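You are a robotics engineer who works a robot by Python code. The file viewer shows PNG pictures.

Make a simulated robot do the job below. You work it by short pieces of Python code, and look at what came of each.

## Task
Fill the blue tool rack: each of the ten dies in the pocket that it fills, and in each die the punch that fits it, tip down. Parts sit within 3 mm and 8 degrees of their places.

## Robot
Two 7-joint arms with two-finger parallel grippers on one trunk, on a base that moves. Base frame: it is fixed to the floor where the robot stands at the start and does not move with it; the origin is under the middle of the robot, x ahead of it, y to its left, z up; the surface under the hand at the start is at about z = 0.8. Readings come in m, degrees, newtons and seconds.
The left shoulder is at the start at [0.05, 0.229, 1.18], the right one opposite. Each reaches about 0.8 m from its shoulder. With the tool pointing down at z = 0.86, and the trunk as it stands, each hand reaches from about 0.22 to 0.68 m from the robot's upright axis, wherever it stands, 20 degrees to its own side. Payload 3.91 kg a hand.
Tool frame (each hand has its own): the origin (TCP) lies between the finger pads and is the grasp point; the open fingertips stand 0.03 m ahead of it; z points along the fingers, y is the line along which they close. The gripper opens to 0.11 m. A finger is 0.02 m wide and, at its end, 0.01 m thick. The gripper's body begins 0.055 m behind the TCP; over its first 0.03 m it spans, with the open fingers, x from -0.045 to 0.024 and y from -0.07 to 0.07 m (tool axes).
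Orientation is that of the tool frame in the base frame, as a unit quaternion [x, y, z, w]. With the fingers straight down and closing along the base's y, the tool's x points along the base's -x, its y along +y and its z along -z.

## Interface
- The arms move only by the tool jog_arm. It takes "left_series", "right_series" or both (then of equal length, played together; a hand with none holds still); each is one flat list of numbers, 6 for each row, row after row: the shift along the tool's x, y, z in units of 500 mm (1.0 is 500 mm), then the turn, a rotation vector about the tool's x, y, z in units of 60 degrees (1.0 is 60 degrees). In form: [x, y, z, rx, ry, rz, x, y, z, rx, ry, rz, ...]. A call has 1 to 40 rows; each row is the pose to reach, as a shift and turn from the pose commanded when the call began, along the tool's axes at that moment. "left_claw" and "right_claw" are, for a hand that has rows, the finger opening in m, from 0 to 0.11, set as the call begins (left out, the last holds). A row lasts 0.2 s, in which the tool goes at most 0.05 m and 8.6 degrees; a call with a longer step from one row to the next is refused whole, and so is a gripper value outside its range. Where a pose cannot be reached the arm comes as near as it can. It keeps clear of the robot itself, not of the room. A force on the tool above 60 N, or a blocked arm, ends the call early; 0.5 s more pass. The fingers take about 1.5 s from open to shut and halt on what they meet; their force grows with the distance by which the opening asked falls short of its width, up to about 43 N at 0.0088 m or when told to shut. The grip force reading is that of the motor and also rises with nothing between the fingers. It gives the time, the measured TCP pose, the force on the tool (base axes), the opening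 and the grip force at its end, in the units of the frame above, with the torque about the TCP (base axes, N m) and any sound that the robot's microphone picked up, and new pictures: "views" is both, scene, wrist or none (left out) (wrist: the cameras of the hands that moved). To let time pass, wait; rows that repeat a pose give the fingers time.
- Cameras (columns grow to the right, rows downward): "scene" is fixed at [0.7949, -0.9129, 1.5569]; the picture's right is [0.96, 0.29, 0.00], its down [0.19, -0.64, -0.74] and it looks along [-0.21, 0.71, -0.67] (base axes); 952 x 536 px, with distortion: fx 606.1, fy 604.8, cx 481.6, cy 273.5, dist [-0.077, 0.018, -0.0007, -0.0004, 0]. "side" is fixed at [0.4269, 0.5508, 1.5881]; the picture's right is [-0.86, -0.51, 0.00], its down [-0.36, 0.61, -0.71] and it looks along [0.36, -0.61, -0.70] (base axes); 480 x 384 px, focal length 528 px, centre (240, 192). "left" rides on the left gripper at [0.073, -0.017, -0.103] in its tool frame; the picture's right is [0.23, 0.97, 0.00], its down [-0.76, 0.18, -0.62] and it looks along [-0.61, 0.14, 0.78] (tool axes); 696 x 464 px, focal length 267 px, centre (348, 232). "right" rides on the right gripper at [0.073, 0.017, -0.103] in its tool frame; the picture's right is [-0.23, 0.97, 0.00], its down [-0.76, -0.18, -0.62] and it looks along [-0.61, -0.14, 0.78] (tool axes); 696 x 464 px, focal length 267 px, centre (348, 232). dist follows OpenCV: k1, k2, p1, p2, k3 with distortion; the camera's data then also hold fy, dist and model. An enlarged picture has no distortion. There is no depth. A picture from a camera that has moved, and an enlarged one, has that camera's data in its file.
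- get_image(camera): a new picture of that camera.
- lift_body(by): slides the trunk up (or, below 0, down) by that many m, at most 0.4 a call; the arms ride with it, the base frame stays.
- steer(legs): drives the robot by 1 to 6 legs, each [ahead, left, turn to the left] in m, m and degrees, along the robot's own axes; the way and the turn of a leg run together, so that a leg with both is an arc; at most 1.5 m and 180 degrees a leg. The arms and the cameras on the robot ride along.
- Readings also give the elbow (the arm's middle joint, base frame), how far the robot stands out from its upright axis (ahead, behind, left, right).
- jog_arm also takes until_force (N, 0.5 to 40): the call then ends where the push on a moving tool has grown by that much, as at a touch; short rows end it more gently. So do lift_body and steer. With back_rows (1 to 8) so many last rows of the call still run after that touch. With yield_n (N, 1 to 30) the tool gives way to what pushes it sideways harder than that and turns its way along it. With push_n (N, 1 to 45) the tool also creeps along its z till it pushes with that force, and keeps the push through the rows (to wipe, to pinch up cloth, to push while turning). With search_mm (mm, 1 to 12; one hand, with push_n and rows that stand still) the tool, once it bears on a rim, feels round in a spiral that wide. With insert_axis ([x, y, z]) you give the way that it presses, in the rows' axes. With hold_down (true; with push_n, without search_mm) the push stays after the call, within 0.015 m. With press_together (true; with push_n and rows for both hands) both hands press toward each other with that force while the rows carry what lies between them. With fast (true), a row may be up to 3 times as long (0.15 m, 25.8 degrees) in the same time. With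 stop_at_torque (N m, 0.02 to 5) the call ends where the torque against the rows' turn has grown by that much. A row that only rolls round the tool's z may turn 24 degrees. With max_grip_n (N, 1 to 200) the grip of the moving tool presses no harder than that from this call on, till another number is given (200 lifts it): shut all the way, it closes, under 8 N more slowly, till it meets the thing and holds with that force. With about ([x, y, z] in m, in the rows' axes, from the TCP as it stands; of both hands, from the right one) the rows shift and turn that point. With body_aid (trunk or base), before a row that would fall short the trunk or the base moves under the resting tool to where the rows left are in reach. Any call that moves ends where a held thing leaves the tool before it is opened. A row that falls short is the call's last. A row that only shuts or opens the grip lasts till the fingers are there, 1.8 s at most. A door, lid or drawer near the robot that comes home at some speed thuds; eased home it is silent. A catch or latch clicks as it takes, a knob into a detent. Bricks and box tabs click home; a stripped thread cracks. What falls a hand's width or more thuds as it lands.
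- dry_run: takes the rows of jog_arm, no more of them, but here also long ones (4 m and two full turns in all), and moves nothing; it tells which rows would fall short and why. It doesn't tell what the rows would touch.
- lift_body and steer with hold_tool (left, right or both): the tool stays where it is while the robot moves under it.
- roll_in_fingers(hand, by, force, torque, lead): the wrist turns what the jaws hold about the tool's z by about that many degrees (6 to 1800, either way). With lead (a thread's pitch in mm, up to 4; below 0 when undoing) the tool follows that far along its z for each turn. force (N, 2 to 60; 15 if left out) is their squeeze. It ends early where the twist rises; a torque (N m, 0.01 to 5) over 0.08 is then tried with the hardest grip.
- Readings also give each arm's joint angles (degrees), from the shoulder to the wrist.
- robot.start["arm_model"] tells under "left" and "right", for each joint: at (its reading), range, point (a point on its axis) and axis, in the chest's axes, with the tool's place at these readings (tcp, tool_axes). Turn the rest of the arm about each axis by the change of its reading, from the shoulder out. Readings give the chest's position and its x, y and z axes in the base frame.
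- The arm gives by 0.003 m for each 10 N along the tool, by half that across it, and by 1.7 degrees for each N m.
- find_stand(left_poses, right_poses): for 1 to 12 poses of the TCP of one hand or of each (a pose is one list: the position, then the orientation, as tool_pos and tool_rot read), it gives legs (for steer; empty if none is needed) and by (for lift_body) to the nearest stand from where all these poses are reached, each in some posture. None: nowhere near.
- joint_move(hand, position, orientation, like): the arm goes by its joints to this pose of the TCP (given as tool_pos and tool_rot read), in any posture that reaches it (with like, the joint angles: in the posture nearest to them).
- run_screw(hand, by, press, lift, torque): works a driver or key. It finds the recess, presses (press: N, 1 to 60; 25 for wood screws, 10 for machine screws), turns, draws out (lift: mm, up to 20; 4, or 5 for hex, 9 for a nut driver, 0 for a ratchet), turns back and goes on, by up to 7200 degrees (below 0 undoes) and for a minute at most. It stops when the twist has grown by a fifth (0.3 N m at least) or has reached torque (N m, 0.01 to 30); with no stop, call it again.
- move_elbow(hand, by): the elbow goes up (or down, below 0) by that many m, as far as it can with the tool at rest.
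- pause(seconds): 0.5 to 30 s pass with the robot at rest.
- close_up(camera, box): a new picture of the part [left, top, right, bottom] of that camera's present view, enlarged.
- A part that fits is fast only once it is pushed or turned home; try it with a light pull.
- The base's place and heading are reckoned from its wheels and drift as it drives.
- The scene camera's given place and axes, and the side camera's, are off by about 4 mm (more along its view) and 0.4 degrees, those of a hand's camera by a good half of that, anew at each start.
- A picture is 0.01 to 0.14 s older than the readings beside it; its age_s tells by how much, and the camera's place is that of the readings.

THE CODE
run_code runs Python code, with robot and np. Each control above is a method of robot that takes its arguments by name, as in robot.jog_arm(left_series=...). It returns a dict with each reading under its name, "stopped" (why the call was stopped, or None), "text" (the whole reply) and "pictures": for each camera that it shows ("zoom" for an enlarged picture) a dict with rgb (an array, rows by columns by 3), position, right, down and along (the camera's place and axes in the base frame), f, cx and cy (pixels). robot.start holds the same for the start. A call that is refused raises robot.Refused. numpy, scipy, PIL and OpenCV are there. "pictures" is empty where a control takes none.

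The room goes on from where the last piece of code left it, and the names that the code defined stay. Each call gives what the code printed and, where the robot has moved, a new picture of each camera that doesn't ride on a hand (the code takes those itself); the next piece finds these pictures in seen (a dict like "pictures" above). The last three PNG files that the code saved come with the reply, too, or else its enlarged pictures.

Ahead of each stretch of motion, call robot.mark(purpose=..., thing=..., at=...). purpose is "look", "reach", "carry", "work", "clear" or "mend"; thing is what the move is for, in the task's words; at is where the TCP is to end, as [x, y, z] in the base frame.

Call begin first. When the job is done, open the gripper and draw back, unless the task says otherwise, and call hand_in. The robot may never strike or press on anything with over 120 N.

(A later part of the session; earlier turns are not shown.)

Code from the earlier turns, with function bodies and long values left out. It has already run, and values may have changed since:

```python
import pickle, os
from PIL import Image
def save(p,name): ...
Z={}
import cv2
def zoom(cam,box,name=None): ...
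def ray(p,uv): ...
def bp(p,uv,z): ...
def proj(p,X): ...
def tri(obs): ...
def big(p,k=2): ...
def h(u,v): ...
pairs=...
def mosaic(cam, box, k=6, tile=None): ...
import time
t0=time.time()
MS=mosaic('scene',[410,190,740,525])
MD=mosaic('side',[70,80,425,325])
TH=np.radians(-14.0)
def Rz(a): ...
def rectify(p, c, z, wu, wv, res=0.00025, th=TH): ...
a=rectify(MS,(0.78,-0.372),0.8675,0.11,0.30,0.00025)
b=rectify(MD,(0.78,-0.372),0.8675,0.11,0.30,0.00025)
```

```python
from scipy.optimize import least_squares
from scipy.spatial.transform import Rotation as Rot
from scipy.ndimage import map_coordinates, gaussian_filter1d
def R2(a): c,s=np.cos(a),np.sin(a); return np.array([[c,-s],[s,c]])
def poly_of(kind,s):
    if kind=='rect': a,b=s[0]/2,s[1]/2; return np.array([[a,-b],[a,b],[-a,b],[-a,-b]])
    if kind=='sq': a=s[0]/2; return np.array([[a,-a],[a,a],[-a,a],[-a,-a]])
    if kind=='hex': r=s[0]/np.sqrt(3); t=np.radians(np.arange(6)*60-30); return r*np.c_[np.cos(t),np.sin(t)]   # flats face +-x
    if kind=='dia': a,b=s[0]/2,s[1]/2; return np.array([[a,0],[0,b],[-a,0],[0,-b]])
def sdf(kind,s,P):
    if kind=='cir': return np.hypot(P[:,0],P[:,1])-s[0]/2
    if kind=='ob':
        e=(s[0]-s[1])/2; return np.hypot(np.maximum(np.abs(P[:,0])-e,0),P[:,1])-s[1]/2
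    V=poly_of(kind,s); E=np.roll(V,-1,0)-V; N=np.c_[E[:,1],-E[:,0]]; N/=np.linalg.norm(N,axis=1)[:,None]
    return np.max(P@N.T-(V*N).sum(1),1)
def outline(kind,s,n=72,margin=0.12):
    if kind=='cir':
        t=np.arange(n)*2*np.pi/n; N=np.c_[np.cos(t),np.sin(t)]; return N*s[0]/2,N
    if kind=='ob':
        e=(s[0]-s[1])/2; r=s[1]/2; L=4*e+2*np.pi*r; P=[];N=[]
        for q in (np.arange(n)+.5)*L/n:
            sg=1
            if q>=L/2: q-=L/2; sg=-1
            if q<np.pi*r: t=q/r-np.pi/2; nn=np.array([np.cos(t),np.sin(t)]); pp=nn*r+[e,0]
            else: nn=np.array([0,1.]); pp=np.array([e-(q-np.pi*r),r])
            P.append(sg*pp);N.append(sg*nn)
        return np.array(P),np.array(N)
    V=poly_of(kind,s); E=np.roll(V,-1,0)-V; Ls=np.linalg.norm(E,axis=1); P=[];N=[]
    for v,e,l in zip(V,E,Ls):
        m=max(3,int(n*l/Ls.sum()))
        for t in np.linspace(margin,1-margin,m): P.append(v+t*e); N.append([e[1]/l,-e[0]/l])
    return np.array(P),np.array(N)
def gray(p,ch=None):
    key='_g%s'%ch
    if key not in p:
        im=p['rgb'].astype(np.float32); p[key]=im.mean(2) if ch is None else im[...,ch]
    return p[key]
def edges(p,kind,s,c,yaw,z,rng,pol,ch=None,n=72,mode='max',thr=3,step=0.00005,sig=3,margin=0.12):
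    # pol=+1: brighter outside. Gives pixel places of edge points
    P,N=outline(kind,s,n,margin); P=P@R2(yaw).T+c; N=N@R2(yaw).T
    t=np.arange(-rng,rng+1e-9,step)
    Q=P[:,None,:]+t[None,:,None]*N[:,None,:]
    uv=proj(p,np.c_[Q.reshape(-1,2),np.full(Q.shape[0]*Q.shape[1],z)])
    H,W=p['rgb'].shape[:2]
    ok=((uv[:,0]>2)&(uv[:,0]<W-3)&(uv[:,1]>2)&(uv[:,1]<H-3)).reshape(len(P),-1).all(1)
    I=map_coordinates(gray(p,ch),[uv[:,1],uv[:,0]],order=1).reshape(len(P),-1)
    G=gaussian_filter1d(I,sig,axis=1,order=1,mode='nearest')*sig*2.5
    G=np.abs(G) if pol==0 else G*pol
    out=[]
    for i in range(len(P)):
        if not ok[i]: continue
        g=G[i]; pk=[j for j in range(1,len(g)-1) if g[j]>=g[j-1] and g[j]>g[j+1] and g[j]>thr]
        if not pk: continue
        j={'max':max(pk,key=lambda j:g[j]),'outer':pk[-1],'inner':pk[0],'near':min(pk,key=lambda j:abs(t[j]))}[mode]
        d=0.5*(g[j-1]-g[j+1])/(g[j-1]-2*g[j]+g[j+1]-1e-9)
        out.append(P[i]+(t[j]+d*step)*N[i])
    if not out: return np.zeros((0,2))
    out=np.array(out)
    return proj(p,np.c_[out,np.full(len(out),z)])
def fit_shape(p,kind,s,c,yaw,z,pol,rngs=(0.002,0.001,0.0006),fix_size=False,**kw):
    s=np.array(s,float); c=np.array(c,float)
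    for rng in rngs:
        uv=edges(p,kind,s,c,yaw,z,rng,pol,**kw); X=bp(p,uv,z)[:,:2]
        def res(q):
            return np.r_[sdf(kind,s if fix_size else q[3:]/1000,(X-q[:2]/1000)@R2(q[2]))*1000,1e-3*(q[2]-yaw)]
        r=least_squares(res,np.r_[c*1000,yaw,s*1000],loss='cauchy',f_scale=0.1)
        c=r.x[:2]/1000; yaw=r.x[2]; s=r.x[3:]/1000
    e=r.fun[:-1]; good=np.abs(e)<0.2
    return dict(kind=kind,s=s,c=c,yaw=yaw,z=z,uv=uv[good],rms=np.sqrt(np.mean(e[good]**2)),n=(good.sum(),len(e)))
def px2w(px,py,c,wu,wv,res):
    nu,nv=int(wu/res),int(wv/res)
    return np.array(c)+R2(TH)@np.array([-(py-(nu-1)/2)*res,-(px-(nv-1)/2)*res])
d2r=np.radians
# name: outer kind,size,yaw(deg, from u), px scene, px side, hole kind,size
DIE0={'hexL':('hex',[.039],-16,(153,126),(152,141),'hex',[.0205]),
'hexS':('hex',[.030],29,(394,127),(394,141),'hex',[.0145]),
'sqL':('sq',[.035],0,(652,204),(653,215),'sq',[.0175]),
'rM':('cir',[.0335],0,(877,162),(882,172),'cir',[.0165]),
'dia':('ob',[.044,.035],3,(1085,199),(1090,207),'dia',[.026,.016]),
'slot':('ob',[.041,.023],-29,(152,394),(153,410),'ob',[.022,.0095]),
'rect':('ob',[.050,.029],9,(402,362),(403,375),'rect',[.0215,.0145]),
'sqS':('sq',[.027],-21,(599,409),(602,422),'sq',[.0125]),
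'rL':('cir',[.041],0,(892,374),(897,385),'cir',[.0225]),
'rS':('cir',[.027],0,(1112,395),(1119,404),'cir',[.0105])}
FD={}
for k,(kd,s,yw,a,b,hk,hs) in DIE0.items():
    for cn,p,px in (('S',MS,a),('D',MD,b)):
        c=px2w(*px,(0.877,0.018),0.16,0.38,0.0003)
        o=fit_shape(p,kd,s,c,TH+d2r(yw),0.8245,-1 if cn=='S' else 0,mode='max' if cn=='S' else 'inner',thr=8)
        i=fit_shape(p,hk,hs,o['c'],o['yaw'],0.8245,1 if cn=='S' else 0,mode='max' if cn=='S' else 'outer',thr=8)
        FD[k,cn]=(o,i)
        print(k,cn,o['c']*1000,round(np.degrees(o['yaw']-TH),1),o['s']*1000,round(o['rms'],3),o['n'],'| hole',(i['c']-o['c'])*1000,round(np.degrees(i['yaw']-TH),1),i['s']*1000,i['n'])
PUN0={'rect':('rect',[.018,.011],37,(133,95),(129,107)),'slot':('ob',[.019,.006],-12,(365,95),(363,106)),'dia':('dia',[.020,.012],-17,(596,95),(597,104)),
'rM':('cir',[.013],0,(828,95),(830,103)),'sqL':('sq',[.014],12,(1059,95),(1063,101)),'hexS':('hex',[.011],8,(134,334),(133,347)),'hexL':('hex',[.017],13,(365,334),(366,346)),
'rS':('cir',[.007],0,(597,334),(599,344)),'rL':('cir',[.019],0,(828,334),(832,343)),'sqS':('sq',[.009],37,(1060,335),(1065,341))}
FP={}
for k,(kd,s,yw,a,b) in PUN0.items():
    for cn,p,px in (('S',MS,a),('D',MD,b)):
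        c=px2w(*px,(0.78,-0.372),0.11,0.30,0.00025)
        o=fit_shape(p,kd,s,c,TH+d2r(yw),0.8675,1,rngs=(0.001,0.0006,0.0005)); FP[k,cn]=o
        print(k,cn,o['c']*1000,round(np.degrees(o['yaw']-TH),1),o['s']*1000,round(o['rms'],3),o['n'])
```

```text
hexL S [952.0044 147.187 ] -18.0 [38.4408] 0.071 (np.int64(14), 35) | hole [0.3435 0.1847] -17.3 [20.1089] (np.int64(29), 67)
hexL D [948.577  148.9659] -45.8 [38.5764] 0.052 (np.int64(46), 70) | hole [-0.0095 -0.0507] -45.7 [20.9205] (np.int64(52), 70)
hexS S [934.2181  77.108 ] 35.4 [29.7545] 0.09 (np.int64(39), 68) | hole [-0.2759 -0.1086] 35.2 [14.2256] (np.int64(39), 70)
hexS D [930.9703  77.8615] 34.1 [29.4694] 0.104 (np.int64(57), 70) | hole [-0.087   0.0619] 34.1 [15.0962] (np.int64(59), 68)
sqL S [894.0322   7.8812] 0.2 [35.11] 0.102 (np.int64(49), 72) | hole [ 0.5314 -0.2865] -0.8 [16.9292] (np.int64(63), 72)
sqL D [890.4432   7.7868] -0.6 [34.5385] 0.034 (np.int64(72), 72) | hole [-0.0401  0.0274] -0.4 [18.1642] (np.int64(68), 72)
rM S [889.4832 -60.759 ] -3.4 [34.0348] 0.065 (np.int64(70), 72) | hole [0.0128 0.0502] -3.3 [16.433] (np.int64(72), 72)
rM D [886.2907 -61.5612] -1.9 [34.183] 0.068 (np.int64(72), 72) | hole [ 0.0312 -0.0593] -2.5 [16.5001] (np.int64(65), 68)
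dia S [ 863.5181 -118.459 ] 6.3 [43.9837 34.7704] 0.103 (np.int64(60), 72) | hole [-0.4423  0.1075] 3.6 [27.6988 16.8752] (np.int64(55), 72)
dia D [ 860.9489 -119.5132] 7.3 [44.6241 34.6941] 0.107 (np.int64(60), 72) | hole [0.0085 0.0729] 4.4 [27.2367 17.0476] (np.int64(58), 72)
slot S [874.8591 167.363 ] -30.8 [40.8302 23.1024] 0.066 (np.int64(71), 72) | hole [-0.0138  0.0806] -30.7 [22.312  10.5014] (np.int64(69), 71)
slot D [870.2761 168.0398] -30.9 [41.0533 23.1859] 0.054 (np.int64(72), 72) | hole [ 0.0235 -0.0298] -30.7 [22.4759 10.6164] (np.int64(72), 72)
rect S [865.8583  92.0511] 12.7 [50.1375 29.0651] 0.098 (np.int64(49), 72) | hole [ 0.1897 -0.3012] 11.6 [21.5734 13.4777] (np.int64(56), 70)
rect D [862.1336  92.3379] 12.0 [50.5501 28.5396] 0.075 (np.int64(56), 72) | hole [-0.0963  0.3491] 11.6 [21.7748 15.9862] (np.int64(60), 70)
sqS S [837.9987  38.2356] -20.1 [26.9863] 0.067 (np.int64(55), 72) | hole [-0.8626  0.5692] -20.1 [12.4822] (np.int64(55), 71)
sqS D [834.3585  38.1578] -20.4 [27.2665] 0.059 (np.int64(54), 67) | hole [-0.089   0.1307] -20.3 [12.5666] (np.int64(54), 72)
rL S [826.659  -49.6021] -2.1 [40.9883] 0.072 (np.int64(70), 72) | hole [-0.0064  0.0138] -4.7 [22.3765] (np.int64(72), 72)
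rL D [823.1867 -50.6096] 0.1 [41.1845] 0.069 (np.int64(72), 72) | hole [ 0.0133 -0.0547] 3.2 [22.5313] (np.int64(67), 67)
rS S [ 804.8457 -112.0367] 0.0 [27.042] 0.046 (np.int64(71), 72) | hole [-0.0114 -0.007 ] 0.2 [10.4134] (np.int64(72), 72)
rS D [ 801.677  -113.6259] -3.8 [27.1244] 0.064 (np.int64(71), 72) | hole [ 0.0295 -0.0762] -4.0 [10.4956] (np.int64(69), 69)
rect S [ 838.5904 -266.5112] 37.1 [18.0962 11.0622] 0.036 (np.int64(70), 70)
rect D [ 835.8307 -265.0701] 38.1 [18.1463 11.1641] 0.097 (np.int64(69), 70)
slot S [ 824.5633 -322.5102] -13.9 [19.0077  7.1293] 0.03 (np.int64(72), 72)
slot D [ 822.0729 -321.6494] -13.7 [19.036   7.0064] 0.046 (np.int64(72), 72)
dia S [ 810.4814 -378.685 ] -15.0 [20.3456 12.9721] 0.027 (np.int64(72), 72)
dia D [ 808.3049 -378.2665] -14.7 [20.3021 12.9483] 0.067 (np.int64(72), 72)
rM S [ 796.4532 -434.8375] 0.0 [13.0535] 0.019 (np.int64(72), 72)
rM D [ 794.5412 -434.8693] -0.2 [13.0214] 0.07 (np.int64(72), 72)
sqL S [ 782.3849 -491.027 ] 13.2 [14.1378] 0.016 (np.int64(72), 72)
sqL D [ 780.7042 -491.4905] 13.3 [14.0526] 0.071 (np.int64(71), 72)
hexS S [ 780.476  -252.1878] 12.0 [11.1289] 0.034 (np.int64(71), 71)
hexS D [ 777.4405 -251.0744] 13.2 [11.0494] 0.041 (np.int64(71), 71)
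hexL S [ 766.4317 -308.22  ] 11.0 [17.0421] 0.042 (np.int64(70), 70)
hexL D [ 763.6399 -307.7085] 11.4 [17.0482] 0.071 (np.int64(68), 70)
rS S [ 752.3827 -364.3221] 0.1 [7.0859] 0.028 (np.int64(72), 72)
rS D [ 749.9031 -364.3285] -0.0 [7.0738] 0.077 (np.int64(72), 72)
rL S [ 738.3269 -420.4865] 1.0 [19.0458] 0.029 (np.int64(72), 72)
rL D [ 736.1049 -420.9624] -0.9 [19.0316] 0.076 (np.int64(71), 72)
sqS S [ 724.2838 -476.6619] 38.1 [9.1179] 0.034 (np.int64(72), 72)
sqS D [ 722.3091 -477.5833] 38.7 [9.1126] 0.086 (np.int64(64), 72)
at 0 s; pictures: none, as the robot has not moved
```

```python
POC0={'dia':('ob',[.050,.040],.04,.14),'sqS':('sq',[.032],.04,.07),'hexL':('hex',[.044],.04,0),'rM':('cir',[.0385],.04,-.07),'rect':('ob',[.056,.034],.04,-.14),
'rS':('cir',[.032],-.04,.14),'sqL':('sq',[.040],-.04,.07),'slot':('ob',[.046,.028],-.04,0),'rL':('cir',[.046],-.04,-.07),'hexS':('hex',[.035],-.04,-.14)}
FK={};FR={}
for cn,p,px,yw in (('S',MS,(626,311.5),0),('D',MD,(641,321),0.3)):
    c=px2w(*px,(0.6245,-0.127),0.19,0.38,0.0003)
    o=fit_shape(p,'rect',[.17,.36],c,TH+d2r(yw),0.827,-1,ch=2,n=300,rngs=(0.002,0.001),margin=0.03); FR[cn]=o
    print(cn,o['c']*1000,round(np.degrees(o['yaw']-TH),2),o['s']*1000,round(o['rms'],3),o['n'])
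    sc=o['s'][1]/.36
    for k,(kd,s,u,v) in POC0.items():
        cc=o['c']+R2(o['yaw'])@np.array([u,v])*sc
        q=fit_shape(p,kd,s,cc,o['yaw'],0.827,1,ch=2,mode='outer',thr=10,rngs=(0.001,0.0006)); FK[k,cn]=q
        print('  ',k,(q['c']-o['c'])@R2(o['yaw'])*1000/sc,round(np.degrees(q['yaw']-o['yaw']),1),q['s']*1000/sc,round(q['rms'],3),q['n'])
```

```text
S [ 626.2583 -125.1577] -0.06 [168.9586 359.2587] 0.06 (np.int64(268), 298)
   dia [ 40.0593 140.4029] 0.5 [49.5665 39.8617] 0.094 (np.int64(65), 72)
   sqS [40.0826 70.2748] 0.0 [31.8079] 0.044 (np.int64(72), 72)
   hexL [40.0607  0.2219] 0.2 [43.7529] 0.052 (np.int64(59), 70)
   rM [ 40.0212 -69.9334] 2.6 [38.5875] 0.079 (np.int64(66), 72)
   rect [  40.0002 -140.0807] 0.4 [55.6798 33.5221] 0.068 (np.int64(67), 72)
   rS [-40.0097 140.1483] -0.8 [31.6044] 0.081 (np.int64(64), 72)
   sqL [-40.0179  69.974 ] 0.0 [39.7962] 0.059 (np.int64(63), 72)
   slot [-40.0399  -0.1497] 0.4 [45.618  27.7186] 0.068 (np.int64(66), 72)
   rL [-40.0861 -70.2464] -1.9 [45.568] 0.084 (np.int64(64), 72)
   hexS [ -40.0817 -140.4359] -0.0 [34.8069] 0.07 (np.int64(70), 70)
D [ 622.4475 -129.088 ] 0.32 [170.2585 362.3271] 0.06 (np.int64(281), 298)
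   dia [ 40.0858 140.3018] 1.9 [49.394 39.289] 0.09 (np.int64(56), 68)
   sqS [40.1193 70.1058] 0.1 [31.3966] 0.05 (np.int64(54), 72)
   hexL [40.0028  0.1354] 0.0 [43.6994] 0.07 (np.int64(60), 60)
   rM [ 39.9943 -70.0633] -0.2 [38.5038] 0.097 (np.int64(48), 60)
   rect [  39.9539 -140.1704] 0.2 [55.5308 33.6307] 0.071 (np.int64(51), 58)
   rS [-39.9642 140.2512] -2.3 [31.6079] 0.062 (np.int64(57), 72)
   sqL [-39.9903  69.9646] 0.0 [39.6457] 0.085 (np.int64(60), 72)
   slot [-39.9421  -0.1872] 0.2 [45.6038 27.4484] 0.07 (np.int64(58), 63)
   rL [-39.9883 -70.3351] 2.6 [45.5113] 0.106 (np.int64(52), 60)
   hexS [ -40.0582 -140.5224] 0.2 [34.7177] 0.062 (np.int64(46), 58)
at 0 s; pictures: none, as the robot has not moved
```

```python
DIE0['hexL']=('hex',[.039],13,(153,126),(152,141),'hex',[.0205])
for k in ['hexL']:
    kd,s,yw,a,b,hk,hs=DIE0[k]
    for cn,p,px in (('S',MS,a),('D',MD,b)):
        c=px2w(*px,(0.877,0.018),0.16,0.38,0.0003)
        o=fit_shape(p,kd,s,c,TH+d2r(yw),0.8245,-1 if cn=='S' else 0,mode='max' if cn=='S' else 'inner',thr=8)
        i=fit_shape(p,hk,hs,o['c'],o['yaw'],0.8245,1 if cn=='S' else 0,mode='max' if cn=='S' else 'outer',thr=8)
        FD[k,cn]=(o,i)
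        print(k,cn,o['c']*1000,round(np.degrees(o['yaw']-TH),1),o['s']*1000,round(o['rms'],3),o['n'],'| hole',(i['c']-o['c'])*1000,round(np.degrees(i['yaw']-TH),1),i['s']*1000,i['n'])
def adj(p,q):
    # camera with corrections q: shift (m), turn (rad, base axes)
    R=Rot.from_rotvec(q[3:6]).as_matrix()
    A=np.array([p['right'],p['down'],p['along']]); U,_,Vt=np.linalg.svd(A); A=U@Vt
    o=dict(p); o['position']=p['position']+q[:3]; o['right'],o['down'],o['along']=A@R.T
    return o
names=list(DIE0)
CAM={'S':MS,'D':MD}
def cpx(cn,o): return proj(CAM[cn],np.r_[o['c'],o['z']])[0]
def unpack(x):
    return x[:6],x[6:12],x[12:16],x[16],x[17],x[18:38].reshape(10,2),x[38:58].reshape(10,2),x[58:60]
def resBA(x):
    qs,qd,rk,zd,zp,Dc,Pc,dim=unpack(x); r=[]
    for cn,q in (('S',qs),('D',qd)):
        p=adj(CAM[cn],q)
        X=bp(p,FR[cn]['uv'],rk[2])[:,:2]; r+=list(sdf('rect',dim,(X-rk[:2])@R2(rk[3]))/0.0003)
        for i,k in enumerate(names):
            u,v=POC0[k][2:]
            r+=list((bp(p,cpx(cn,FK[k,cn]),rk[2])[0,:2]-rk[:2]-R2(rk[3])@[u,v])/0.0001)
            r+=list((bp(p,cpx(cn,FD[k,cn][0]),zd)[0,:2]-Dc[i])/(0.0001 if DIE0[k][0]=='cir' or k=='slot' else 0.0004))
            r+=list((bp(p,cpx(cn,FP[k,cn]),zp)[0,:2]-Pc[i])/0.00005)
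        r+=list(q[:3]/0.004)+list(q[3:]/d2r(0.3))
    return np.array(r)
x0=np.r_[np.zeros(12),0.6245,-0.127,0.827,TH,0.8245,0.8675,np.ravel([FD[k,'S'][0]['c'] for k in names]),np.ravel([FP[k,'S']['c'] for k in names]),0.169,0.359]
r=least_squares(resBA,x0,x_scale=0.001,loss='soft_l1')
qs,qd,rk,zd,zp,Dc,Pc,dim=unpack(r.x)
print(qs[:3]*1000,np.degrees(qs[3:]),qd[:3]*1000,np.degrees(qd[3:]),rk,np.degrees(rk[3]),zd,zp,dim,np.sqrt(np.mean(r.fun**2)))
WS,WD=adj(MS,qs),adj(MD,qd)
for i,k in enumerate(names):
    print(k,'die',(Dc[i]-rk[:2])@R2(rk[3])*1000,(bp(WS,cpx('S',FD[k,'S'][0]),zd)-bp(WD,cpx('D',FD[k,'D'][0]),zd))[0,:2]*1000,'punch',(Pc[i]-rk[:2])@R2(rk[3])*1000,(bp(WS,cpx('S',FP[k,'S']),zp)-bp(WD,cpx('D',FP[k,'D']),zp))[0,:2]*1000)
```

```text
hexL S [952.3936 148.1155] 13.8 [37.8188] 0.06 (np.int64(60), 64) | hole [-0.2662  0.1788] 14.1 [21.2668] (np.int64(46), 60)
hexL D [948.5784 148.9678] 14.1 [38.5757] 0.059 (np.int64(47), 70) | hole [-0.0184 -0.0606] 14.5 [20.9512] (np.int64(53), 70)
[-0.0264  0.2766  2.5754] [0.08   0.1821 0.1678] [ 0.0264 -0.2766 -2.5754] [-0.0246 -0.2188 -0.178 ] [ 0.6217 -0.1248  0.8316 -0.2423] -13.883459759070226 0.82854358219798 0.8695382398635371 [0.1691 0.3592] 0.2175695707757874
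hexL die [250.1052 343.9984] [-0.3569  0.0788] punch [ 180.0082 -141.9749] [0.0123 0.0293]
hexS die [249.7699 270.9361] [-0.5748 -0.384 ] punch [180.0182 -83.9984] [-0.0102 -0.071 ]
sqL die [227.3212 193.9435] [ 0.0514 -0.1974] punch [ 240.0307 -315.9835] [ 0.042  -0.0184]
rM die [239.6175 126.0921] [0.0268 0.0228] punch [ 240.0551 -257.9447] [-0.0022  0.0116]
dia die [228.593   64.0351] [-0.3427 -0.2479] punch [ 240.0312 -199.9408] [-0.0127  0.0241]
slot die [169.9822 344.1649] [0.0938 0.1353] punch [ 240.0311 -141.9069] [0.0264 0.0466]
rect die [179.7504 268.9931] [-0.3694 -0.0891] punch [240.0252 -83.9794] [ 0.022 -0.068]
sqS die [165.7137 210.1216] [-0.2493 -0.252 ] punch [ 180.0441 -316.0215] [-0.0027 -0.0321]
rL die [175.9423 121.94  ] [ 0.0433 -0.0329] punch [ 180.0353 -257.9981] [-0.0232  0.0189]
rS die [169.9623  56.0824] [ 0.0157 -0.0223] punch [ 180.0337 -199.9667] [-0.033   0.0478]
at 0 s; pictures: none, as the robot has not moved
```

```python
RK=np.array(rk)
def w2r(X): X=np.atleast_2d(X); return (X[:,:2]-RK[:2])@R2(RK[3])
def r2w(uv): return np.array(uv)@R2(RK[3]).T+RK[:2]
def yaw_w(cn,o,z):
    p={'S':WS,'D':WD}[cn]; a=np.r_[o['c'],o['z']]; d=np.r_[R2(o['yaw'])[:,0]*0.01,0]
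    X=bp(p,proj(CAM[cn],np.array([a-d,a+d])),z); e=X[1]-X[0]; return np.degrees(np.arctan2(e[1],e[0])-RK[3])
DIE={};PUN={}
for i,k in enumerate(names):
    cD=w2r(bp(WD,cpx('D',FD[k,'D'][0]),zd))[0]; cS=w2r(bp(WS,cpx('S',FD[k,'S'][0]),zd))[0]
    ys=[yaw_w(cn,FD[k,cn][j],zd) for cn in 'SD' for j in (0,1)]
    yp=[yaw_w(cn,FP[k,cn],zp) for cn in 'SD']
    DIE[k]=dict(c=0.7*cD+0.3*cS,yaw=np.median(ys),kind=DIE0[k][0],s=FD[k,'D'][0]['s'],hk=DIE0[k][5],hs=FD[k,'D'][1]['s'])
    PUN[k]=dict(c=w2r(Pc[i])[0],yaw=np.mean(yp),kind=PUN0[k][0],s=FP[k,'S']['s'])
    print(k,DIE[k]['c']*1000,np.round(ys,1),PUN[k]['c']*1000,np.round(yp,1))
sc=robot.start['pictures']['scene']
def und(p,uv):
    K=np.array([[p['f'],0,p['cx']],[0,p['fy'],p['cy']],[0,0,1]])
    return cv2.undistortPoints(np.array(uv,float).reshape(-1,1,2),K,p['dist'],P=K).reshape(-1,2)
sca=adj(sc,qs)
T=bp(sca,und(sc,[(196,508),(570,130),(860,211),(795,535)]),0.8016); print(T,w2r(T))
print('robot in rack frame',w2r([0,0,0]))
def quat(yaw): # tool down, camera side toward -u when yaw = heading
    return (Rot.from_euler('z',yaw)*Rot.from_quat([0,1,0,0])).as_quat()
def pose(uv,z,yaw_deg): return list(r2w(uv))+[z]+list(quat(RK[3]+d2r(yaw_deg)))
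Lp=[pose(DIE[k]['c'],0.847,y) for k,y in (('hexL',-16),('dia',4),('rM',0),('slot',-31))]+[pose((u,v),z,0) for u,v,z in ((-.04,-.14,.86),(.04,-.14,.86),(-.04,.14,.86),(-.04,-.14,.92))]
Rp=[pose(PUN[k]['c'],0.88,0) for k in ('sqL','rect','sqS')]+[pose((u,v),z,0) for u,v,z in ((-.04,.14,.89),(.04,.14,.89),(-.04,-.14,.89),(.04,.14,.95))]
r=robot.find_stand(left_poses=Lp,right_poses=Rp); print(r['text'])
```

```text
hexL [250.1783 344.0003] [13.6 13.9 13.7 14.1] [ 180.0082 -141.9749] [10.9 10.8]
hexS [249.8631 271.0383] [35.2 35.  33.6 33.6] [180.0182 -83.9984] [11.9 12.6]
sqL [227.3018 193.9794] [-0.  -1.  -1.1 -0.8] [ 240.0307 -315.9835] [13.1 12.7]
rM [239.6134 126.0864] [-3.5 -3.5 -2.3 -2.9] [ 240.0551 -257.9447] [-0.1 -0.7]
dia [228.6476  64.0997] [6.2 3.5 6.8 4. ] [ 240.0312 -199.9408] [-15.1 -15.1]
slot [169.9705 344.1342] [-31.  -30.9 -31.2 -31. ] [ 240.0311 -141.9069] [-14.  -14.2]
rect [179.8179 269.0282] [12.5 11.3 11.6 11.2] [240.0252 -83.9794] [37.1 37.6]
sqS [165.75   210.1825] [-20.3 -20.3 -20.7 -20.6] [ 180.0441 -316.0215] [38.1 38.2]
rL [175.9323 121.9443] [-2.3 -4.9 -0.3  2.7] [ 180.0353 -257.9981] [ 0.9 -1.5]
rS [169.9582  56.086 ] [-0.1  0.  -4.2 -4.4] [ 180.0337 -199.9667] [-0.  -0.6]
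[[ 0.3194 -0.6658  0.8016]
 [ 0.6033  0.4844  0.8016]
 [ 1.2777  0.3259  0.8016]
 [ 1.0822 -0.4744  0.8016]] [[-0.1637 -0.5977]
 [-0.164   0.587 ]
 [ 0.5287  0.5949]
 [ 0.531  -0.2289]]
robot in rack frame [[-0.6335 -0.028 ]]
legs: None
by: None
at 0 s; pictures: scene, side
```

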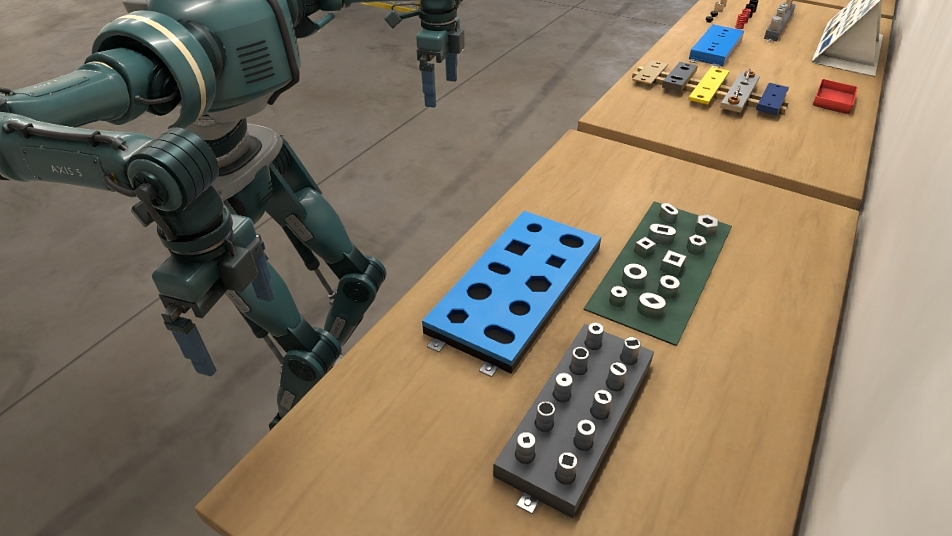

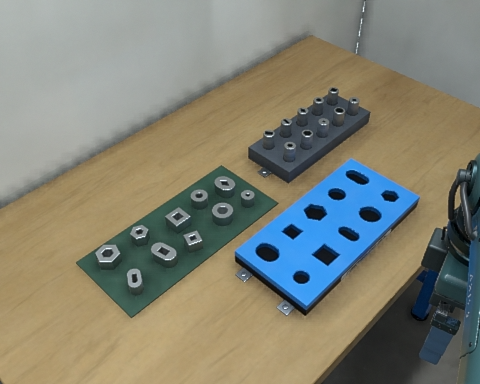

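```python
print('L',robot.find_stand(left_poses=Lp)['text'])
print('R',robot.find_stand(right_poses=Rp)['text'])
for i,p in enumerate(Lp): print(i,robot.find_stand(left_poses=[p])['text'].replace('\n',' '))
for i,p in enumerate(Rp): print(i,robot.find_stand(right_poses=[p])['text'].replace('\n',' '))
for px in [(385,270),(340,345),(280,140)]:
    d=ray(sca,und(sc,[px]))[0]
    for y in (-0.15,-0.1,0,0.1,0.15,0.2):
        t=(y-sca['position'][1])/d[1]; print(px,sca['position']+t*d)
p=zoom('scene',[150,100,450,450]); save(p,'a.png')
```

```text
L legs: [[0.3, 0.0, 0.0], [0.0, 0.0, -30.0]]
by: -0.2
R legs: [[0.225, -0.075, 0.0], [0.0, 0.0, 15.0]]
by: 0.0
0 legs: [[0.3, 0.0, 0.0], [0.0, 0.0, -30.0]] by: -0.1
1 legs: [[0.3, -0.15, 0.0], [0.0, 0.0, -15.0]] by: -0.1
2 legs: [[0.3, -0.15, 0.0], [0.0, 0.0, -15.0]] by: -0.1
3 legs: [[0.3, 0.0, 0.0], [0.0, 0.0, -15.0]] by: 0.0
4 legs: [[0.15, -0.15, 0.0]] by: -0.1
5 legs: [[0.225, -0.225, 0.0]] by: 0.0
6 legs: [[0.15, 0.0, 0.0]] by: 0.0
7 legs: [[0.15, -0.15, 0.0]] by: 0.0
0 legs: [[0.225, -0.15, 0.0], [0.0, 0.0, 15.0]] by: 0.0
1 legs: [[0.3, 0.0, 0.0]] by: -0.1
2 legs: [[0.225, -0.075, 0.0]] by: 0.0
3 legs: [[0.15, 0.075, 0.0]] by: 0.0
4 legs: [[0.225, 0.0, 0.0]] by: 0.0
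5 legs: [[0.075, 0.0, 0.0]] by: 0.0
6 legs: [[0.225, 0.0, 0.0]] by: 0.0
(385, 270) [ 0.3697 -0.15    0.8014]
(385, 270) [ 0.3418 -0.1     0.7517]
(385, 270) [0.2861 0.     0.6522]
(385, 270) [0.2303 0.1    0.5528]
(385, 270) [0.2024 0.15   0.5031]
(385, 270) [0.1746 0.2    0.4534]
(340, 345) [ 0.2289 -0.15    0.5405]
(340, 345) [ 0.1918 -0.1     0.4737]
(340, 345) [0.1176 0.     0.3401]
(340, 345) [0.0433 0.1    0.2065]
(340, 345) [0.0062 0.15   0.1397]
(340, 345) [-0.0309  0.2     0.0729]
(280, 140) [ 0.206  -0.15    1.0529]
(280, 140) [ 0.1674 -0.1     1.0197]
(280, 140) [0.0901 0.     0.9533]
(280, 140) [0.0129 0.1    0.8869]
(280, 140) [-0.0257  0.15    0.8537]
(280, 140) [-0.0643  0.2     0.8205]
at 0 s; pictures: scene, side, a.png
```

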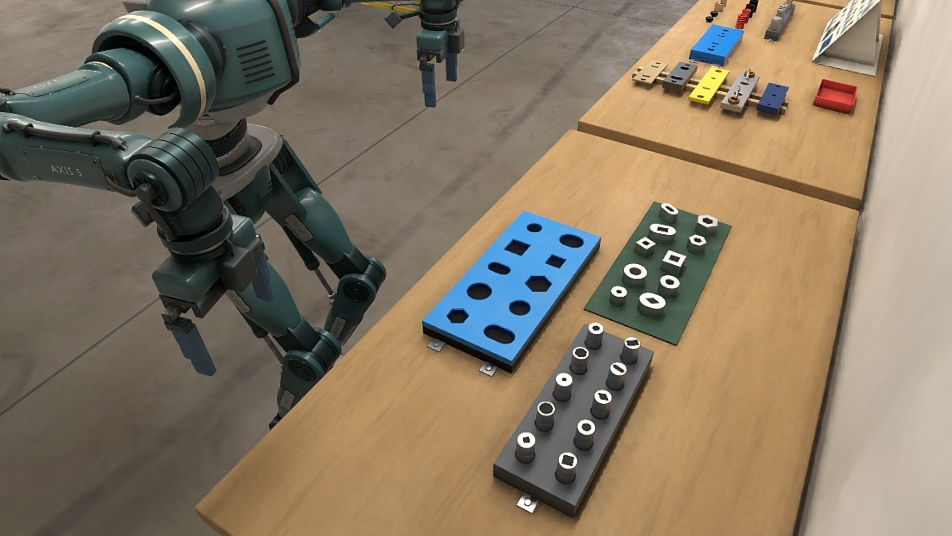

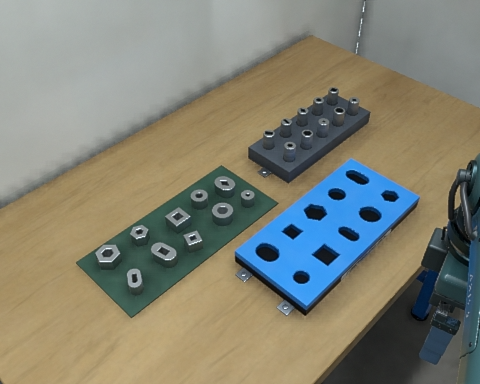

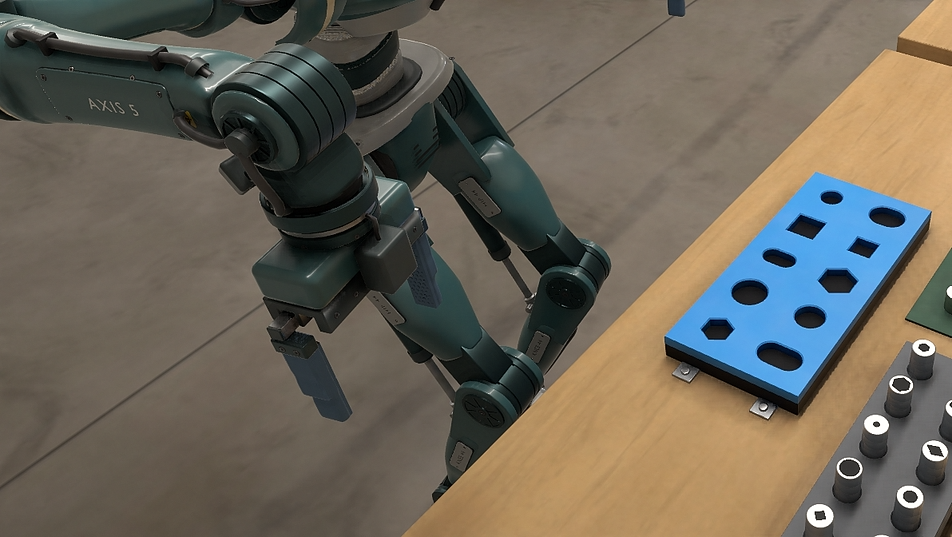

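```python
AM=robot.start['arm_model']
def fk(hand,q):
    m=AM[hand]; R=np.eye(3); t=np.zeros(3); pts=[]
    for a,p,ax,qq in zip(m['at'],m['point'],m['axis'],q):
        p=np.array(p); ax=np.array(ax)/np.linalg.norm(ax); Ri=Rot.from_rotvec(ax*d2r(qq-a)).as_matrix()
        pts.append(R@p+t); t=R@(p-Ri@p)+t; R=R@Ri
    return R@np.array(m['tcp'])+t,R@np.array(m['tool_axes']).T,np.array(pts)
def ik(hand,P,R,q0):
    rg=np.array(AM[hand]['range']); mid=rg.mean(1); hw=(rg[:,1]-rg[:,0])/2
    def f(q):
        p,r,_=fk(hand,q); return np.r_[(p-P)*1000,Rot.from_matrix(R.T@r).as_rotvec()*300,0.3*((q-mid)/hw)**4]
    r=least_squares(f,np.clip(q0,rg[:,0]+1,rg[:,1]-1),bounds=(rg[:,0],rg[:,1]))
    return r.x,np.linalg.norm(r.fun[:6]),np.min(np.minimum(r.x-rg[:,0],rg[:,1]-r.x))
def Rtool(yaw): return Rz(yaw)@np.diag([-1.,1,-1])
def rel(stand,uvz,yaw):
    u,v,hd,dz=stand
    xy=(np.array(uvz[:2])-[u,v])@R2(d2r(hd))
    return np.r_[xy,uvz[2]-dz],Rtool(d2r(yaw-hd))
LT=[((.25,.344,.847),-16),((.17,.344,.847),-31),((.229,.064,.847),4),((.17,.056,.847),0),((-.04,-.14,.85),-30),((.04,-.14,.85),0),((-.04,.14,.85),0),((-.04,.14,.9),0),((-.04,-.14,.9),-30)]
RT=[((.24,-.316,.88),13),((.24,-.084,.88),37),((.24,-.084,.95),37),((.18,-.316,.88),38),((-.04,.14,.89),0),((.04,.14,.89),0),((-.04,-.14,.89),0),((.04,.14,.96),0),((-.04,.14,.96),0)]
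for stand in [(-.35,0.02,0,0),(-.35,0.02,0,-.05),(-.35,0.02,0,0.05),(-.37,0.02,0,0),(-.37,0.02,0,-.05)]:
    print(stand)
    for hand,T in (('left',LT),('right',RT)):
        out=[]
        for uvz,yw in T:
            P,R=rel(stand,uvz,yw); q,e,m=ik(hand,P-[0,0,1.18],R,np.array(AM[hand]['at'])); out.append((round(e),round(m)))
        print('  ',hand,out)
def row_to(P0,R0,P,R): return np.r_[R0.T@(P-P0)/0.5,Rot.from_matrix(R0.T@R).as_rotvec()/d2r(60)]
ST=robot.start
def cur(hand,st=None):
    st=st or ST
    return np.array(st[hand+'_tool_pos']),Rot.from_quat(st[hand+'_tool_rot']).as_matrix()
for stand in [(-.35,0.02,0,0),(-.35,0.02,0,-.05)]:
    for hand,T in (('left',LT),('right',RT)):
        P0,R0=cur(hand)
        rows=np.ravel([row_to(P0,R0,*rel(stand,uvz,yw)) for uvz,yw in T])
        print(stand,hand,robot.dry_run(**{hand+'_series':list(rows)})['text'])
```

```text
(-0.35, 0.02, 0, 0)
   left [(0, 37), (0, 39), (0, 27), (0, 35), (0, 10), (0, 8), (0, 18), (0, 14), (0, 9)]
   right [(51, 0), (136, 0), (109, 0), (9, 0), (213, 0), (219, 0), (0, 0), (197, 0), (190, 0)]
(-0.35, 0.02, 0, -0.05)
   left [(0, 34), (0, 35), (0, 29), (0, 35), (0, 9), (0, 9), (0, 14), (0, 12), (0, 9)]
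   right [(28, 0), (116, 0), (96, 0), (0, 0), (196, 0), (202, 0), (0, 5), (186, 0), (179, 0)]
(-0.35, 0.02, 0, 0.05)
   left [(0, 35), (0, 42), (0, 22), (0, 33), (0, 10), (0, 7), (0, 24), (0, 18), (0, 10)]
   right [(80, 0), (160, 0), (127, 0), (41, 0), (234, 0), (240, 0), (30, 0), (212, 0), (206, 0)]
(-0.37, 0.02, 0, 0)
   left [(0, 32), (0, 39), (0, 21), (0, 32), (0, 10), (0, 7), (0, 22), (0, 18), (0, 10)]
   right [(66, 0), (147, 0), (121, 0), (23, 0), (214, 0), (223, 0), (0, 0), (200, 0), (191, 0)]
(-0.37, 0.02, 0, -0.05)
   left [(0, 33), (0, 35), (0, 24), (0, 34), (0, 10), (0, 8), (0, 18), (0, 16), (0, 10)]
   right [(43, 0), (127, 0), (108, 0), (0, 0), (196, 0), (206, 0), (0, 5), (189, 0), (180, 0)]
(-0.35, 0.02, 0, 0) left every row is in reach
(-0.35, 0.02, 0, 0) right right hand would fall short: row 1, 2, 3, 4, 5, 6, 7, 8, 9 (row 1: joint 1, 2 at its end (1 is at the shoulder); short by 0.066 m and 3.0 degrees; the last pose is in reach with the trunk moved by 0.05 m; with body_aid the robot looks for a place from which the rows are in reach)
(-0.35, 0.02, 0, -0.05) left every row is in reach
(-0.35, 0.02, 0, -0.05) right right hand would fall short: row 1, 2, 3, 4, 5, 6, 7, 8, 9 (row 1: joint 1, 2 at its end (1 is at the shoulder); short by 0.036 m and 1.0 degrees; the last pose is in reach with the trunk moved by -0.1 m; with body_aid the robot looks for a place from which the rows are in reach)
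at 0 s; pictures: scene, side
```

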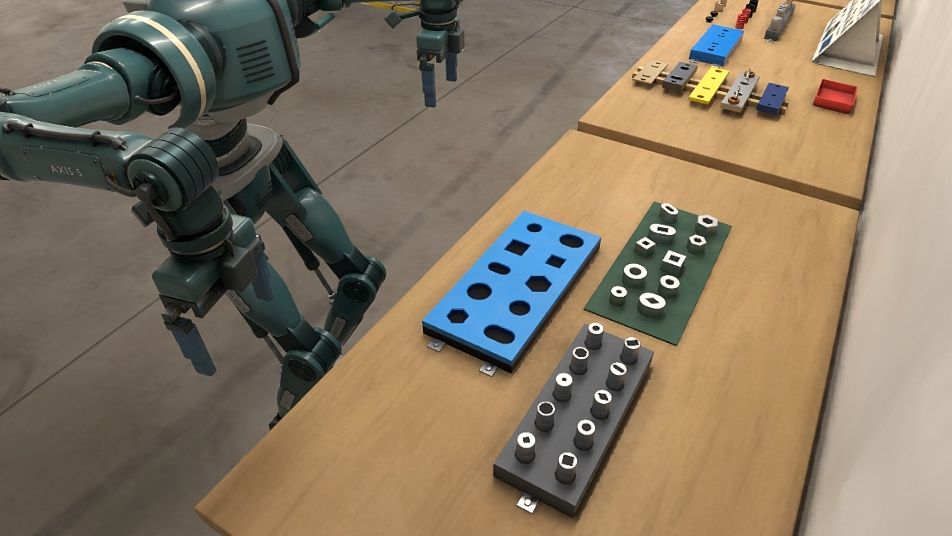

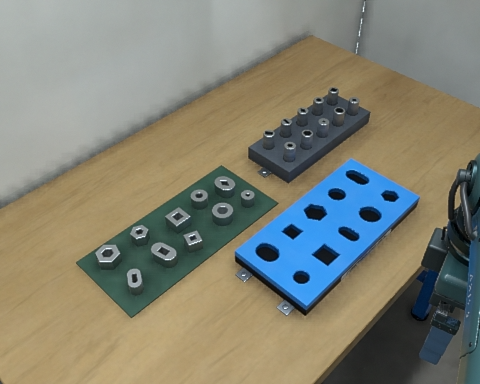

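```python
pa=adj(p,qs) if isinstance(p,dict) else None
pa=adj(zoom('scene',[150,100,450,450]),qs)
for px in [(452,60),(515,145),(545,195),(565,230),(610,262)]:
    d=ray(pa,[px])[0]
    print(px,[np.round(pa['position']+(y-pa['position'][1])/d[1]*d,3) for y in (0.08,0.13)])
pr=Z['right0']
print('wall foot',w2r(bp(pr,[(218,0),(236,70),(262,205)],0)))
rng=np.random.default_rng(0)
P,R=np.array([0.3958,-0.1319,1.0644-1.18]),Rtool(0)
rg=np.array(AM['right']['range']); sols=[]
for i in range(25):
    q,e,m=ik('right',P,R,rng.uniform(rg[:,0],rg[:,1]))
    if e<1 and not any(np.abs(q-s).max()<5 for s in sols): sols.append(q); print(np.round(q),round(m),fk('right',q)[2][3])
```

```text
(452, 60) [array([0.034, 0.08 , 0.908]), array([-0.004,  0.13 ,  0.875])]
(515, 145) [array([0.109, 0.08 , 0.775]), array([0.075, 0.13 , 0.735])]
(545, 195) [array([0.144, 0.08 , 0.687]), array([0.112, 0.13 , 0.643])]
(565, 230) [array([0.169, 0.08 , 0.62 ]), array([0.137, 0.13 , 0.573])]
(610, 262) [array([0.243, 0.08 , 0.569]), array([0.215, 0.13 , 0.519])]
wall foot [[-0.2445 -0.9008]
 [-0.043  -0.891 ]
 [ 0.566  -0.9068]]
[ -54.  145.   62.  114.  -65.   74. -112.] 2 [ 0.268  -0.3941  0.1472]
[ 113.   39. -103.  114.  -73.   85. -108.] 30 [ 0.2835 -0.41    0.0959]
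[ 112.   39. -102.  114.  107.  -86.   72.] 29 [ 0.2845 -0.4106  0.092 ]
[-54. 144.  62. 114. 115. -75.  68.] 3 [ 0.2685 -0.3947  0.1458]
at 0 s; pictures: 084_zoom.png
```

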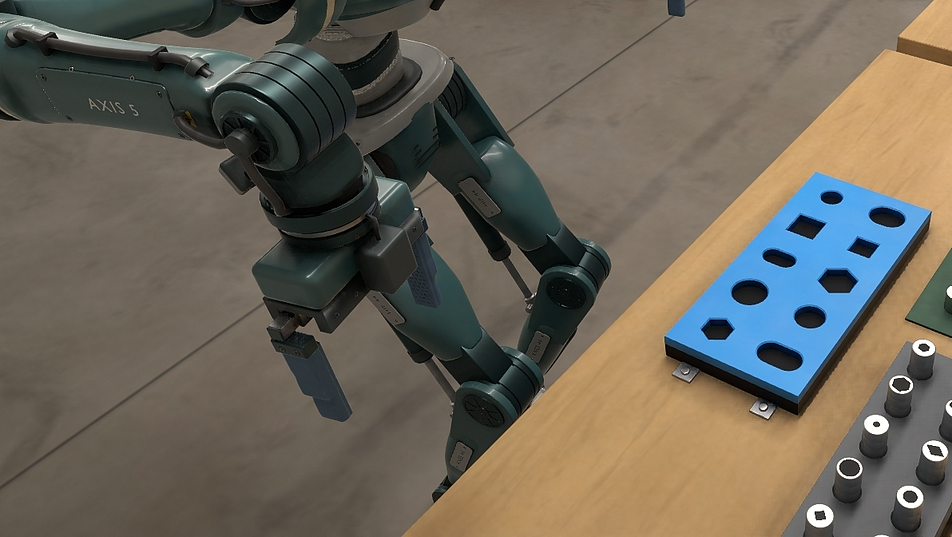

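```python
# cameras expressed in the rack's frame (origin: middle of the rack's top)
def to_rack(p):
    R=Rz(RK[3]); o={k:v for k,v in p.items()}
    o['position']=(p['position']-np.r_[RK[:3]])@R
    for k in ('right','down','along'): o[k]=p[k]@R
    return o
CS,CD=to_rack(WS),to_rack(WD)
ZD=zd-RK[2]; ZP=zp-RK[2]; print(ZD,ZP,CS['position'],CD['position'])
def fixed(cam,X,k=6):
    # enlarged picture of a fixed camera around rack-frame point X, with its pose in the rack's frame
    C={'scene':CS,'side':CD}[cam]; b=robot.start['pictures'][cam]; H,W=b['rgb'].shape[:2]
    d=np.array(X)-C['position']; x,y=d@C['right']/(d@C['along']),d@C['down']/(d@C['along'])
    if 'dist' in b:
        r2=x*x+y*y; s=1+b['dist'][0]*r2+b['dist'][1]*r2*r2; x*=s;y*=s
    u,v=b['cx']+b['f']*x,b['cy']+b['f']*y; w,hh=int(W/k),int(H/k)
    x0=int(np.clip(u-w/2,0,W-w)); y0=int(np.clip(v-hh/2,0,H-hh))
    p=dict(zoom(cam,[x0,y0,x0+w,y0+hh]))
    for kk in ('position','right','down','along'): p[kk]=C[kk]
    return p
def draw(im,p,kind,s,c,yaw,z,col=(255,0,0),k=1,n=60):
    P,_=outline(kind,s,n,0.0); P=P@R2(yaw).T+c
    for u,v in proj(p,np.c_[P,np.full(len(P),z)]):
        cv2.circle(im,(int(round(((u+.5)*k-.5)*16)),int(round(((v+.5)*k-.5)*16))),16,col,-1,cv2.LINE_AA,4)
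def zprofile(p,xy,zs,ch=None):
    X=np.array([[x,y,z] for z in zs for x,y in xy]); uv=proj(p,X)
    return map_coordinates(gray(p,ch),[uv[:,1],uv[:,0]],order=1).reshape(len(zs),-1).mean(1)
# pocket sqL: far wall as seen by each camera
zs=np.arange(0.001,-0.016,-0.0005)
print(np.round(zs*1000,1))
print(np.round(zprofile(CD,[(u,.07-.0185) for u in np.linspace(-.05,-.035,10)],zs,2)))
print(np.round(zprofile(CS,[(u,.07+.0185) for u in np.linspace(-.045,-.03,10)],zs,2)))
zs=np.arange(-0.022,-0.036,-0.0005); print(np.round(zs*1000,1))
c=DIE['sqL']['c']
print(np.round(zprofile(CD,[(c[0]-.018,c[1]+v) for v in np.linspace(-.01,.01,10)],zs,0)))
print(np.round(zprofile(CS,[(c[0]+v,c[1]-.018) for v in np.linspace(-.01,.01,10)],zs,0)))
p=fixed('scene',[c[0],c[1],-0.015]); im=p['rgb'].copy()
for z in (ZD,ZD-0.025): draw(im,p,'sq',[.036],c,d2r(-.8),z)
Image.fromarray(im).save('a.png')
p=fixed('scene',[.24,-.316,0.0],5); im=p['rgb'].copy()
draw(im,p,'cir',[.024],PUN['sqL']['c'],0,ZP); draw(im,p,'cir',[.026],PUN['sqL']['c'],0,0.0)
Image.fromarray(im).save('b.png')
```

```text
-0.0031057969660723828 0.03788886069948472 [ 0.3572 -0.7233  0.7278] [-0.3511  0.6088  0.7539]
[  1.    0.5   0.   -0.5  -1.   -1.5  -2.   -2.5  -3.   -3.5  -4.   -4.5  -5.   -5.5  -6.   -6.5  -7.   -7.5  -8.   -8.5  -9.   -9.5 -10.  -10.5 -11.  -11.5
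 -12.  -12.5 -13.  -13.5 -14.  -14.5 -15.  -15.5]
[222. 220. 219. 217. 216. 203. 138. 104. 101. 100.  98.  96.  95.  93.  92.  90.  89.  87.  85.  84.  83.  82.  81.  80.  79.  77.  67.  43.  26.  22.  21.
  22.  23.  23.]
[201. 190. 192. 191. 192. 153.  71.  61.  62.  61.  60.  59.  58.  56.  53.  51.  49.  47.  45.  43.  41.  40.  38.  36.  33.  30.  24.  22.  20.  20.  21.
  22.  23.  24.]
[-22.  -22.5 -23.  -23.5 -24.  -24.5 -25.  -25.5 -26.  -26.5 -27.  -27.5 -28.  -28.5 -29.  -29.5 -30.  -30.5 -31.  -31.5 -32.  -32.5 -33.  -33.5 -34.  -34.5
 -35.  -35.5]
[39. 39. 38. 37. 36. 35. 34. 33. 33. 32. 28. 24. 25. 28. 33. 37. 38. 40. 42. 42. 43. 43. 43. 44. 44. 44. 45. 45.]
[ 39.  38.  36.  34.  33.  34.  33.  31.  29.  26.  24.  25.  29.  31.  35.  38.  38.  39.  84. 125. 140. 149. 163. 170. 183. 189. 193. 205.]
at 0 s; pictures: a.png, b.png
```

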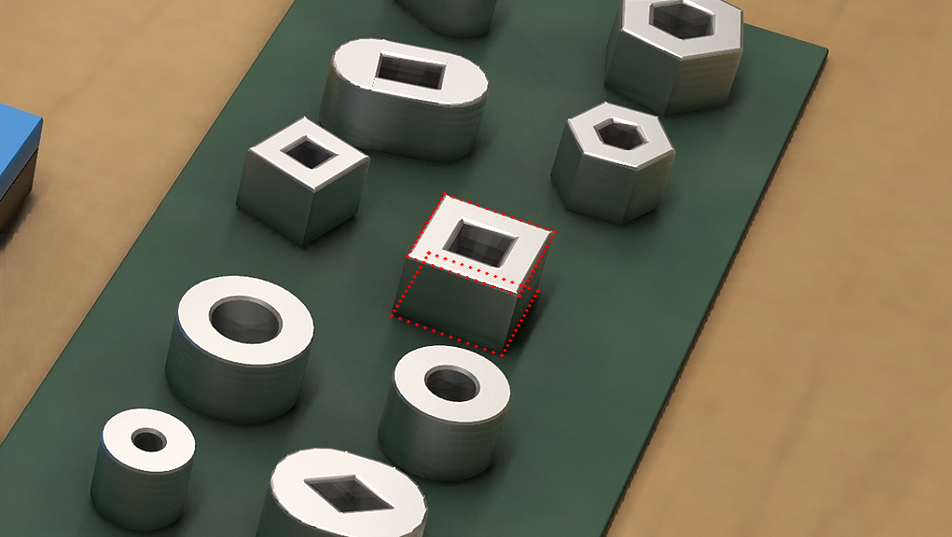

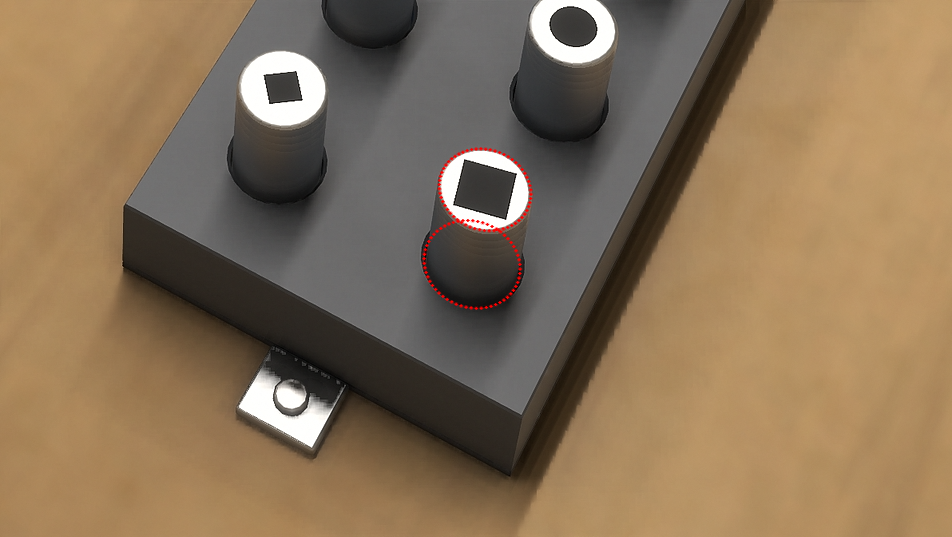

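```python
LOG=[]
def keep(r):
    global ST
    ST=r; LOG.append({k:v for k,v in r.items() if k!='pictures'}); return r
goal=r2w([-0.353,0.012]); hd=np.degrees(RK[3])
leg=R2(-d2r(hd)/2)@goal
print(goal,leg,hd)
at=np.r_[goal+R2(RK[3])@[0.3958,0.1319],1.064]
robot.mark(purpose='reach',thing='dies on the green mat',at=[float(a) for a in at])
r=keep(robot.steer(legs=[[float(leg[0]),float(leg[1]),float(hd)]])); print(r['text'])
print(w2r(r['robot x, y, heading'][:2]))
```

```text
[ 0.2819 -0.0284] [0.2833 0.0058] -13.883459759070226
t: 2.3
left_tool_pos: [0.6981, 0.0026, 1.064]
left_tool_rot: [0.123, 0.992, -0.001, -0.002]
left_force: [0.1, -0.1, 0.3]
left_torque: [0.0, -0.02, 0.01]
left_width: 0.1099
left_gripper_force: 0.1
left_joint angles: [82.3, 37.2, -66.7, 114.0, 92.1, -109.4, 75.9]
left_elbow: [0.678, 0.2813, 1.151]
right_tool_pos: [0.5273, -0.6551, 1.0778]
right_tool_rot: [0.122, 0.993, 0.0, 0.0]
right_force: [0.6, 0.0, 0.1]
right_torque: [0.04, -0.01, 0.01]
right_width: 0.1097
right_gripper_force: 0.0
right_joint angles: [-15.2, 103.8, 16.9, 86.2, 103.2, -92.0, 0.4]
right_elbow: [0.2415, -0.5635, 1.2522]
trunk travel left (down, up): [-0.4, 0.103]
robot x, y, heading: [0.2826, -0.0309, -14.1]
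stands out: [0.44, 0.295, 0.469, 0.617]
chest position: [0.2825, -0.0298, 1.1799]
chest axes: [[0.9702, -0.2422, -0.0002], [0.2422, 0.9702, 0.0], [0.0002, -0.0001, 1.0]]
[[-0.3517  0.0098]]
at 2 s; pictures: scene, side
```

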